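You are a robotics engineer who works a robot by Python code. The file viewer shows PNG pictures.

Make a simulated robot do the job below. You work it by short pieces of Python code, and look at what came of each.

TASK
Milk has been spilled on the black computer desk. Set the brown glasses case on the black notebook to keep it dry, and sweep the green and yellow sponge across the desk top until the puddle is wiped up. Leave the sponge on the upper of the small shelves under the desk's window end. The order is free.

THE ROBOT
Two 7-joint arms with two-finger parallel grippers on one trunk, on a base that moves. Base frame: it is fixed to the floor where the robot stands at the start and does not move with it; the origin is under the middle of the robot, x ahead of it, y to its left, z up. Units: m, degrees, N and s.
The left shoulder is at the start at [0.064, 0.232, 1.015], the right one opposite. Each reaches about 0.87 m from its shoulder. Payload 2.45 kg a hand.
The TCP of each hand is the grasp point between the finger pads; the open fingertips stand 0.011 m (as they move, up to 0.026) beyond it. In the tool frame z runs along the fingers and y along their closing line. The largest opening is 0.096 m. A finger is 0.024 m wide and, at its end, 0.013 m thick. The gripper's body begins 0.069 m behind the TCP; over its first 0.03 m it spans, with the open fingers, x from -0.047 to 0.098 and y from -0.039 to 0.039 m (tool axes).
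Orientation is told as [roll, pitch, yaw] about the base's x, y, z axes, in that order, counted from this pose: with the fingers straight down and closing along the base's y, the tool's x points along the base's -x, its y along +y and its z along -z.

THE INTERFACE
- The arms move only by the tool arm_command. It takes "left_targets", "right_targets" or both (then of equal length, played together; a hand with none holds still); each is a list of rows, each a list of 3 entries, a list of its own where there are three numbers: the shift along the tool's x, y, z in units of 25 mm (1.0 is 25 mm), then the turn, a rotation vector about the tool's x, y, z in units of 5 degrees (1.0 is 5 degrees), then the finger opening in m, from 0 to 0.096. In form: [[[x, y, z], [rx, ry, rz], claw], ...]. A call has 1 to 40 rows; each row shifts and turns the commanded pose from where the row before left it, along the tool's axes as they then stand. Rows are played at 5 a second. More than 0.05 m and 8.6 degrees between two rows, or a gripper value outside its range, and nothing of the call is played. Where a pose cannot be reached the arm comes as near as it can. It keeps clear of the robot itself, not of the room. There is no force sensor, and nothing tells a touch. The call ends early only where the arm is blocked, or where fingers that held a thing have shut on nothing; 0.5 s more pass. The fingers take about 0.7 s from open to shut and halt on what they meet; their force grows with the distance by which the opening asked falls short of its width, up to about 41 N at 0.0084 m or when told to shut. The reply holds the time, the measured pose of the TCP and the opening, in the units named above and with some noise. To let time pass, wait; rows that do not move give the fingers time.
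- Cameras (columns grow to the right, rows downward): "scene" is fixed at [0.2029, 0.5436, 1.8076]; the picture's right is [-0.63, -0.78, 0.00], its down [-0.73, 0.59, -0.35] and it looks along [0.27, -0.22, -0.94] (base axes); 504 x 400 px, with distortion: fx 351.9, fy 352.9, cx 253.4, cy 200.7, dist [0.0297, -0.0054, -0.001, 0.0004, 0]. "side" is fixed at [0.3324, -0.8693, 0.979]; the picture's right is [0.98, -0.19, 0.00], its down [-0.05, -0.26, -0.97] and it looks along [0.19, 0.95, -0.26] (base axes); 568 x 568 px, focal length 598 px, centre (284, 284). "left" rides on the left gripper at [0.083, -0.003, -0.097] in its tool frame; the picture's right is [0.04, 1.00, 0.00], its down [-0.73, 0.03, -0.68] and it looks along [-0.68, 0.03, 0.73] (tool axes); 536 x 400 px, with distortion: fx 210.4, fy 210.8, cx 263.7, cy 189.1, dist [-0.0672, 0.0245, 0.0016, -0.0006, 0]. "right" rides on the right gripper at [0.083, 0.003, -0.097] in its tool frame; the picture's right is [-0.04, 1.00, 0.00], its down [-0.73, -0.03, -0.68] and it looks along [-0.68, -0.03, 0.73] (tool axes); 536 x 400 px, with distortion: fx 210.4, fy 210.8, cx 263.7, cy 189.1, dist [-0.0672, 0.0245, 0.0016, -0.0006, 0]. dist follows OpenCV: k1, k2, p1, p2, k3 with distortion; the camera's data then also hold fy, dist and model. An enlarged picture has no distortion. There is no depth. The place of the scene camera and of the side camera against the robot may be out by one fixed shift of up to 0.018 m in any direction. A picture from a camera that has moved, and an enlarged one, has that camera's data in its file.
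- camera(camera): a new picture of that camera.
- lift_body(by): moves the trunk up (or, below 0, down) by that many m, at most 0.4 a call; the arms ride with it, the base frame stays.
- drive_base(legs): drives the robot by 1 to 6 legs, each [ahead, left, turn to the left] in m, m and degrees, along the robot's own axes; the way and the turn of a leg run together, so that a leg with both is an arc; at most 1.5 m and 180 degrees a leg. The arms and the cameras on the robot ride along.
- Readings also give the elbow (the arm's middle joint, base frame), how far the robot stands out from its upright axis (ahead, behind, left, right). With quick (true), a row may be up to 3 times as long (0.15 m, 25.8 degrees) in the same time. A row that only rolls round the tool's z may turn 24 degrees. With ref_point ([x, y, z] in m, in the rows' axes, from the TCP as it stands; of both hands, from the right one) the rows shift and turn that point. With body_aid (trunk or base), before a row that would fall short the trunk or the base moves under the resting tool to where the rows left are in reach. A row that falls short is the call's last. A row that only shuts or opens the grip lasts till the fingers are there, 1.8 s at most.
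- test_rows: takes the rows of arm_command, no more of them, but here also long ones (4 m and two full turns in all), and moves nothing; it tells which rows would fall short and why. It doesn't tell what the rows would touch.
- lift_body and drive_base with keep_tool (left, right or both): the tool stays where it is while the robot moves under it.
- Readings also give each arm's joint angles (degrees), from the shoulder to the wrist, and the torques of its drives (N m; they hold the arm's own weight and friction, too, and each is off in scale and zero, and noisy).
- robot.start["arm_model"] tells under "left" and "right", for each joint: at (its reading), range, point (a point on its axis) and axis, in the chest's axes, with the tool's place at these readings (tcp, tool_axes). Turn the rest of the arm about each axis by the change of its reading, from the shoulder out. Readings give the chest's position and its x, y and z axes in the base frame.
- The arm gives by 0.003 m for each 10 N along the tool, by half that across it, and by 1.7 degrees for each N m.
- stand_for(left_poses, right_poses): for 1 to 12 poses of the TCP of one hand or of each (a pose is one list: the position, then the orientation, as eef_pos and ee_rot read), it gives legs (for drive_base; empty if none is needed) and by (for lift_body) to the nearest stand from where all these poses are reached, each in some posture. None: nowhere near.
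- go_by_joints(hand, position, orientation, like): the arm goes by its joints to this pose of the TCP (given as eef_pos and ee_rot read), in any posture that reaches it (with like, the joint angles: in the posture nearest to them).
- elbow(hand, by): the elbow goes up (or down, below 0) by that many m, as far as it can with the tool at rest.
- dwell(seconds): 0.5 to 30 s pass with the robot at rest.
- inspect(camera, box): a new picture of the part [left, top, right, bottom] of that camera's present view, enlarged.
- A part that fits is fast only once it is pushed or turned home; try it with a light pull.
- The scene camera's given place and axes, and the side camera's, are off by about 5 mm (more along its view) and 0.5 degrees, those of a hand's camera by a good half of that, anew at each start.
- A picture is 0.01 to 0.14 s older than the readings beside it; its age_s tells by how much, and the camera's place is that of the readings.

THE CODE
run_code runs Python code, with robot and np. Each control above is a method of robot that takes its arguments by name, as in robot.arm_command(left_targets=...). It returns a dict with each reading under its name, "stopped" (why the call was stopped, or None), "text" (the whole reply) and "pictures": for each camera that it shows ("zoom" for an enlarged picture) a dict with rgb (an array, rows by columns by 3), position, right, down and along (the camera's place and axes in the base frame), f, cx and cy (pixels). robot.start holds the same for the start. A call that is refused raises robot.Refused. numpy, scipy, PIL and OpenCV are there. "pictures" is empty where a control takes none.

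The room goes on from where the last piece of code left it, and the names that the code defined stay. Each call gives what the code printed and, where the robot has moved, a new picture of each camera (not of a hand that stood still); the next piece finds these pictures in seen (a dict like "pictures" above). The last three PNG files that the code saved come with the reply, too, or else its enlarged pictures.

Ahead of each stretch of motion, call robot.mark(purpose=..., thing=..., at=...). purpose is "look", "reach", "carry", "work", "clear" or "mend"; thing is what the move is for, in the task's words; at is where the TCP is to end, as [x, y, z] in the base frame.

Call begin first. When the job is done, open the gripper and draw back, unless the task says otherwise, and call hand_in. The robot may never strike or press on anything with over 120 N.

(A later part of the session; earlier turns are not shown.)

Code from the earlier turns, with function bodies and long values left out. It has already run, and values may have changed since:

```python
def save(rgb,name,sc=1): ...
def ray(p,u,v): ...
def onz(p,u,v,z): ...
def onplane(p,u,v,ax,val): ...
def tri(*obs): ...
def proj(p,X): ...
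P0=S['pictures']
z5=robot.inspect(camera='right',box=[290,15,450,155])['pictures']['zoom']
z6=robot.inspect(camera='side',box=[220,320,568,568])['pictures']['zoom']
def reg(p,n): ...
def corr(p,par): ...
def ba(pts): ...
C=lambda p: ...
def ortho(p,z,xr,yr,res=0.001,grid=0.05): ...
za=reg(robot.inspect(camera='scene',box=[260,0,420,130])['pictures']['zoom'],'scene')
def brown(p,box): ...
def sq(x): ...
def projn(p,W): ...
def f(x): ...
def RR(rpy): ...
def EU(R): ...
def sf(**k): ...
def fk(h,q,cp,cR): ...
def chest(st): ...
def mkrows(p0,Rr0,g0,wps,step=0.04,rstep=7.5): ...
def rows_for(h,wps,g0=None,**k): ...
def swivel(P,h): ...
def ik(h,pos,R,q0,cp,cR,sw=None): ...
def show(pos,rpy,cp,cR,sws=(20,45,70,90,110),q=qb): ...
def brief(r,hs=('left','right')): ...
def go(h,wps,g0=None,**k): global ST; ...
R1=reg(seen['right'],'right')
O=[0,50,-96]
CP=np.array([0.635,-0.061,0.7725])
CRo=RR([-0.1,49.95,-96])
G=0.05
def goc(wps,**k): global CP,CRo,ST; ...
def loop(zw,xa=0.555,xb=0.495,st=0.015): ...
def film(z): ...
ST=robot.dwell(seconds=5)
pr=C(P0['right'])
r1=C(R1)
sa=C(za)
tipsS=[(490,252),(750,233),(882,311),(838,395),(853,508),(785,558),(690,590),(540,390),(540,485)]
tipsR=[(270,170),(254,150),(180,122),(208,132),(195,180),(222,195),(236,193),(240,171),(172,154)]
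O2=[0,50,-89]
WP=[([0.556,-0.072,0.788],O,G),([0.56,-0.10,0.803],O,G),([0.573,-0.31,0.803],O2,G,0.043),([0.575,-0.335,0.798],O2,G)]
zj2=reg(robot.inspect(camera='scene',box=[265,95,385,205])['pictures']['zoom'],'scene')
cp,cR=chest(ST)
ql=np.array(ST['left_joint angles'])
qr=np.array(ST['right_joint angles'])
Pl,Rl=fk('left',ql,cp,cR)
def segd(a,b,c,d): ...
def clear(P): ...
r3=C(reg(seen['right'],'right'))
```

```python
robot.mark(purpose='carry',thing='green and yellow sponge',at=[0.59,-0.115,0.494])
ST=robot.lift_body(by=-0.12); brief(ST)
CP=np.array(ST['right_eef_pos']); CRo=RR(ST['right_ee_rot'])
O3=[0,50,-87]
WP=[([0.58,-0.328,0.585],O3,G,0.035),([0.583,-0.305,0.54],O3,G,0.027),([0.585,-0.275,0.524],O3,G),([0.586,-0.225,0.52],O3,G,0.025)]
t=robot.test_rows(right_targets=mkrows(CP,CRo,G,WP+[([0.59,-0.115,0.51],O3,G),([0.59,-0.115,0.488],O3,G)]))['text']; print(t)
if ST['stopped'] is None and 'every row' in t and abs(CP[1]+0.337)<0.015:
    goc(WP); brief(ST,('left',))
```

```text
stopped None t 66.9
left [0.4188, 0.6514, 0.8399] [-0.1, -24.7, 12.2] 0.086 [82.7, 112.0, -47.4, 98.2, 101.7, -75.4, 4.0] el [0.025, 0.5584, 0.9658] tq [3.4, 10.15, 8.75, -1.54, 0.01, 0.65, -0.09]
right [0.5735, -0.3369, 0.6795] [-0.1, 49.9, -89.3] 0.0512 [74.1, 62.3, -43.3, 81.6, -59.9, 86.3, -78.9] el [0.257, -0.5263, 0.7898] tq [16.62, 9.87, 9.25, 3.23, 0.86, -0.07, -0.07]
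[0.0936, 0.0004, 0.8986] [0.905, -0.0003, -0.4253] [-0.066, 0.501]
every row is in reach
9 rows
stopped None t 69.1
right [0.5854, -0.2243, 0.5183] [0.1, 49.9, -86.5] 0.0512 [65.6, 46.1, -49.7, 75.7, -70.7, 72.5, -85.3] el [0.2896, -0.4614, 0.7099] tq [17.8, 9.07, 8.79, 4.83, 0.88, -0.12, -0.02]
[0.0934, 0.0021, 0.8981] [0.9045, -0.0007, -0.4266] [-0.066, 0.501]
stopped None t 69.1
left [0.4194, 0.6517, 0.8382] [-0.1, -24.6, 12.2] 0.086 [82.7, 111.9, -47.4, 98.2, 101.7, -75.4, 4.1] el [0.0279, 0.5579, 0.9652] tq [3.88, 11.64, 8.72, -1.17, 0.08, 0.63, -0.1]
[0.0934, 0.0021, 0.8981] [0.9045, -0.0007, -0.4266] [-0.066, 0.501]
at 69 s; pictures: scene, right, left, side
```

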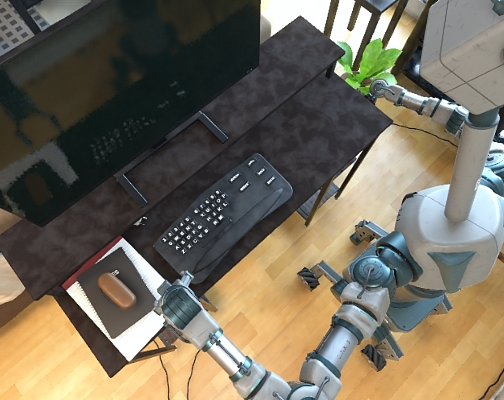

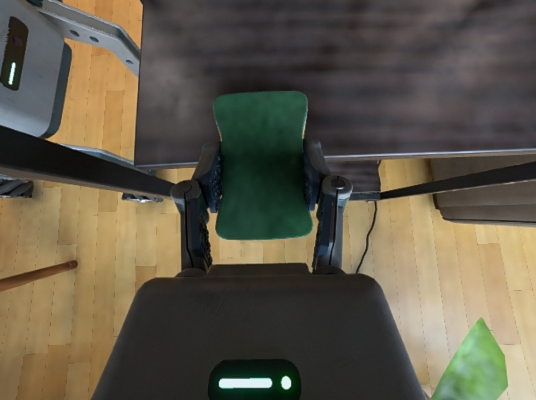

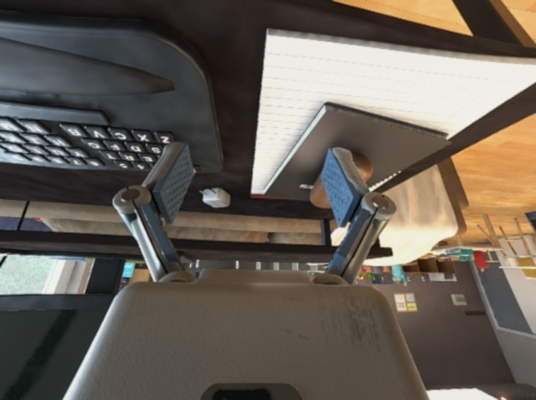

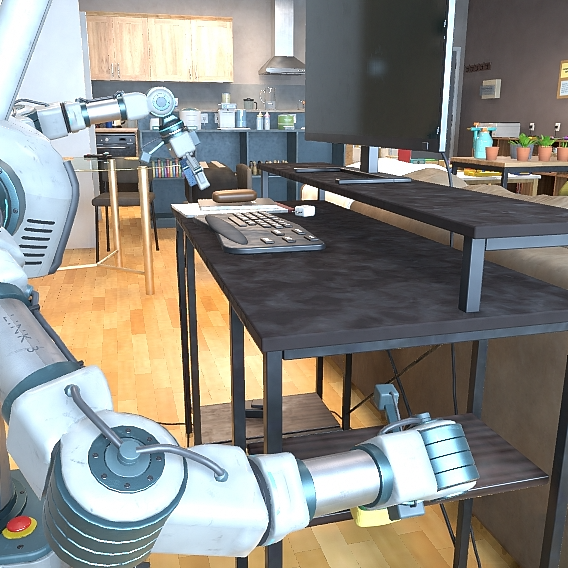

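```python
r4=C(reg(seen['right'],'right'))
for z in (0.452,0.458,0.464,0.470):
    a,b=onz(r4,136,164,z),onz(r4,530,150,z); c,d=onz(C(z6),102,494,z),onz(C(z6),537,417,z); e,f_=onz(r3,320,138,z),onz(r3,399,132,z)
    yat=lambda a,b,x=0.65: round(a[1]+(b[1]-a[1])*(x-a[0])/(b[0]-a[0]),4)
    print(z,yat(a,b),yat(c,d),yat(e,f_),a,onz(r4,143,5,z),onz(C(z5),414,132,z),onz(C(z6),45,366,z))
cp,cR=chest(ST); qr=np.array(ST['right_joint angles']); sw0=swivel(fk('right',qr,cp,cR)[0],'right'); print(sw0)
for sw in (sw0-15,sw0,sw0+15):
    q,P,e=ik('right',np.array([0.59,-0.113,0.495]),RR(O3),qr,cp,cR,sw); print(round(sw),q.round(0),P[3].round(3),round(e,3),clear(P))
zi=reg(robot.inspect(camera='side',box=[320,370,510,560])['pictures']['zoom'],'side')
```

```text
0.452 -0.1872 -0.1847 -0.1841 [ 0.4587 -0.1993  0.452 ] [ 0.4428 -0.0169  0.452 ] [0.4519 0.0041 0.452 ] [0.4515 0.0131 0.452 ]
0.458 -0.1888 -0.1924 -0.1862 [ 0.4628 -0.2007  0.458 ] [ 0.4474 -0.024   0.458 ] [ 0.4507 -0.      0.458 ] [0.4501 0.0028 0.458 ]
0.464 -0.1905 -0.2001 -0.1884 [ 0.4669 -0.2021  0.464 ] [ 0.4519 -0.0311  0.464 ] [ 0.4494 -0.0041  0.464 ] [ 0.4488 -0.0075  0.464 ]
0.47 -0.1922 -0.2079 -0.1905 [ 0.4709 -0.2036  0.47  ] [ 0.4565 -0.0382  0.47  ] [ 0.4482 -0.0081  0.47  ] [ 0.4474 -0.0178  0.47  ]
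69.8303071146062
55 [ 62.  32. -44.  76. -86.  71. -76.] [ 0.306 -0.393  0.662] 0.0 {'leg': np.float64(0.077), 'edge': np.float64(0.093), 'upper': np.float64(0.2)}
70 [ 70.  37. -61.  76. -73.  61. -78.] [ 0.324 -0.416  0.699] 0.0 {'leg': np.float64(0.088), 'edge': np.float64(0.092), 'upper': np.float64(0.197)}
85 [ 81.  40. -80.  76. -59.  52. -83.] [ 0.344 -0.428  0.739] 0.0 {'leg': np.float64(0.095), 'edge': np.float64(0.088), 'upper': np.float64(0.194)}
at 69 s; pictures: 100_zoom.png
```

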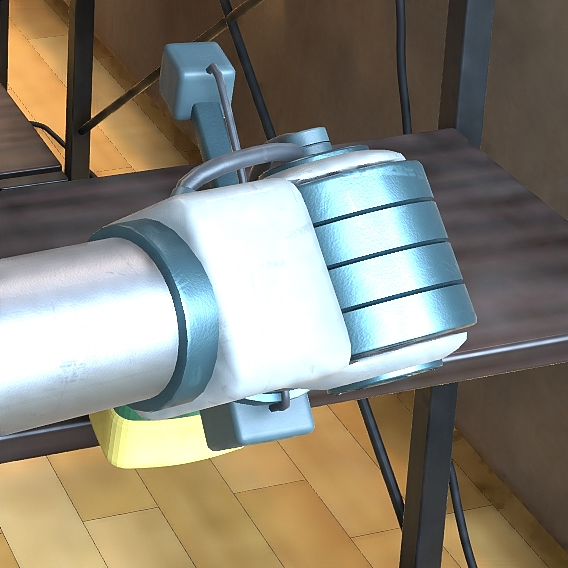

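```python
robot.mark(purpose='carry',thing='green and yellow sponge',at=[0.59,-0.113,0.488])
goc([([0.589,-0.135,0.508],O3,G,0.024),([0.59,-0.118,0.503],O3,G),([0.59,-0.113,0.497],O3,G),([0.59,-0.113,0.4895],O3,G,0.004)])
zi=reg(robot.inspect(camera='side',box=[280,360,480,560])['pictures']['zoom'],'side')
```

```text
8 rows
stopped None t 71.0
right [0.5909, -0.1122, 0.4954] [0.6, 50.4, -86.3] 0.052 [66.3, 35.6, -54.4, 76.5, -78.2, 64.5, -77.3] el [0.3128, -0.4128, 0.6839] tq [12.43, 4.82, 3.98, 2.82, -0.76, -0.03, -0.16]
[0.0925, 0.0008, 0.8981] [0.9054, -0.0008, -0.4245] [-0.066, 0.501]
at 71 s; pictures: scene, right, side, 102_zoom.png
```

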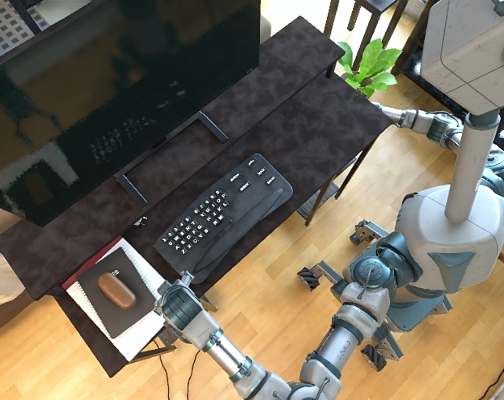

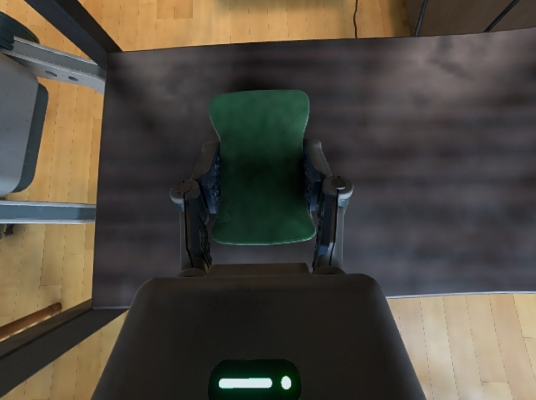

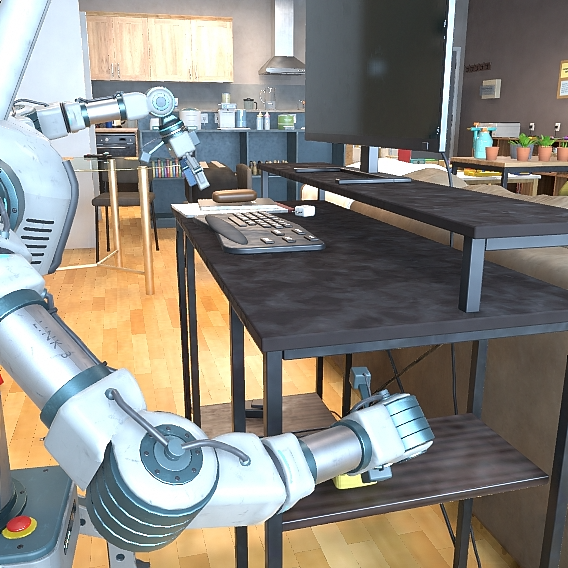

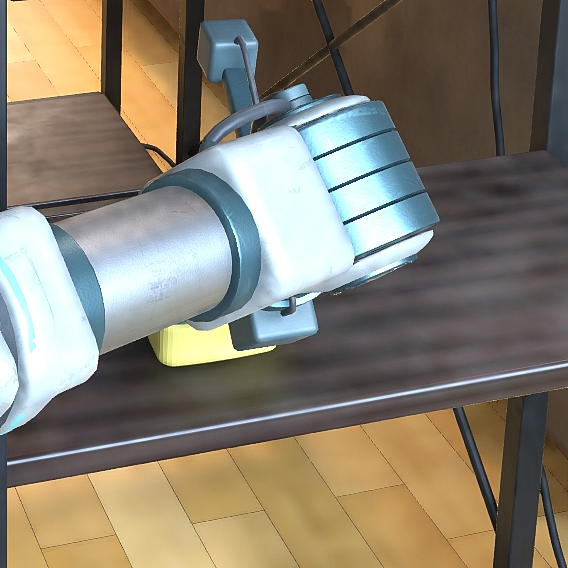

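```python
robot.mark(purpose='clear',thing='green and yellow sponge',at=[0.56,-0.36,0.57])
rows=mkrows(CP,CRo,0.088,[([0.59,-0.113,0.497],O3,0.088)])+[[[0,0,0],[0,0,0],0.088]]*3
rows+=mkrows([0.59,-0.113,0.497],RR(O3),0.088,[([0.589,-0.13,0.503],O3,0.088),([0.585,-0.20,0.519],O3,0.088,0.025),([0.578,-0.30,0.535],O3,0.088,0.035),([0.56,-0.36,0.57],O3,0.088,0.036)])
ST=robot.arm_command(right_targets=rows); brief(ST)
zi=reg(robot.inspect(camera='side',box=[230,330,460,560])['pictures']['zoom'],'side'); save(zi['rgb'],'zi.png')
zj3=reg(robot.inspect(camera='scene',box=[265,95,385,205])['pictures']['zoom'],'scene'); print(film(zj3))
save(np.concatenate([zj3['rgb'],np.clip(zj3['rgb'].astype(float)*2.6,0,255)],1),'zj.png')
zg=robot.inspect(camera='scene',box=[40,220,220,390])['pictures']['zoom']; save(zg['rgb'],'zg.png')
```

```text
stopped None t 74.6
left [0.4204, 0.6518, 0.8382] [-0.1, -24.6, 12.2] 0.086 [82.7, 111.9, -47.4, 98.2, 101.7, -75.4, 4.0] el [0.0279, 0.5579, 0.9652] tq [4.27, 11.2, 8.48, -1.29, 0.1, 0.54, -0.1]
right [0.5584, -0.3604, 0.5677] [-0.2, 49.8, -86.9] 0.0877 [64.6, 58.3, -43.4, 71.7, -62.8, 84.8, -94.5] el [0.2482, -0.5128, 0.7522] tq [15.38, 11.8, 8.63, 3.84, 0.9, 0.06, -0.04]
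[0.0927, -0.0004, 0.8981] [0.9046, -0.0004, -0.4263] [-0.066, 0.501]
[np.float64(57.3), np.float64(54.0), np.float64(44.0), np.float64(56.9)]
at 75 s; pictures: scene, right, side, zi.png, zj.png, zg.png
```

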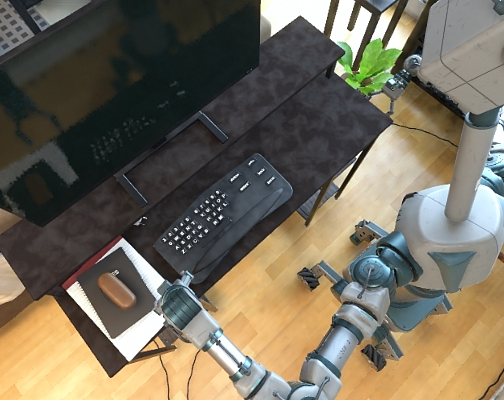

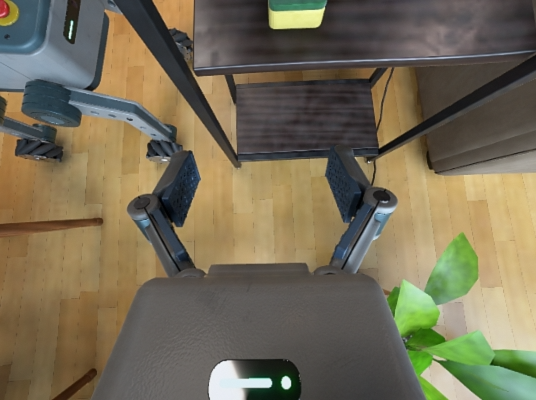

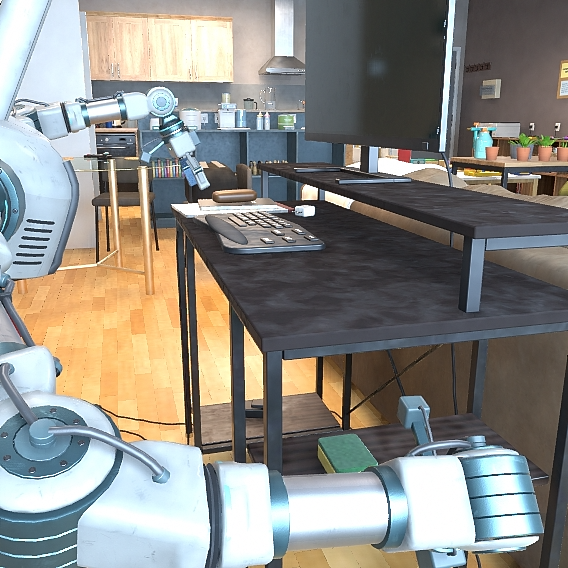

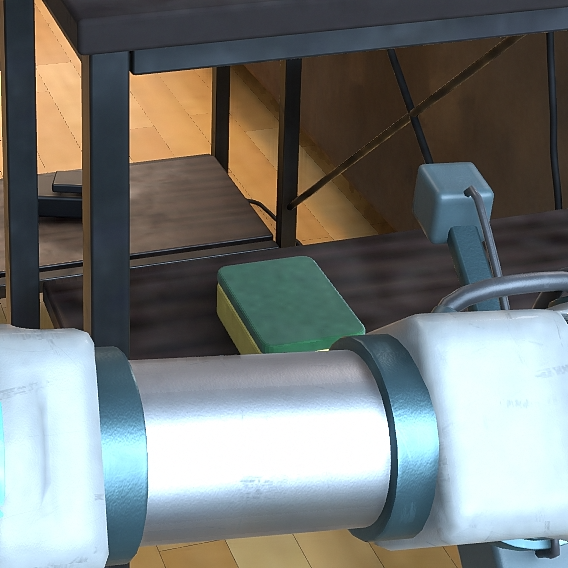

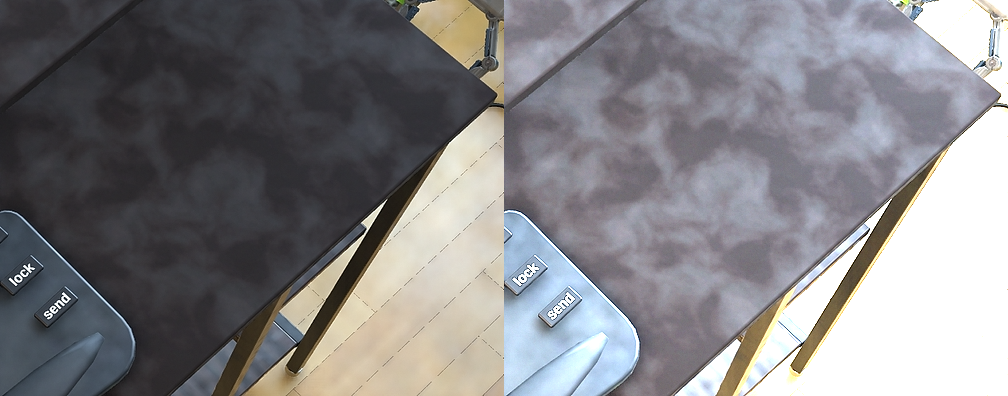

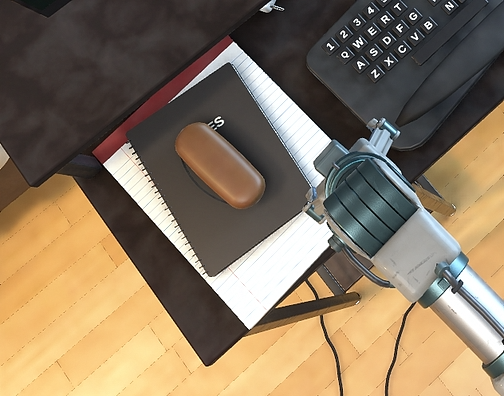

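Request:
hand_in()

```text
Handed in.
```

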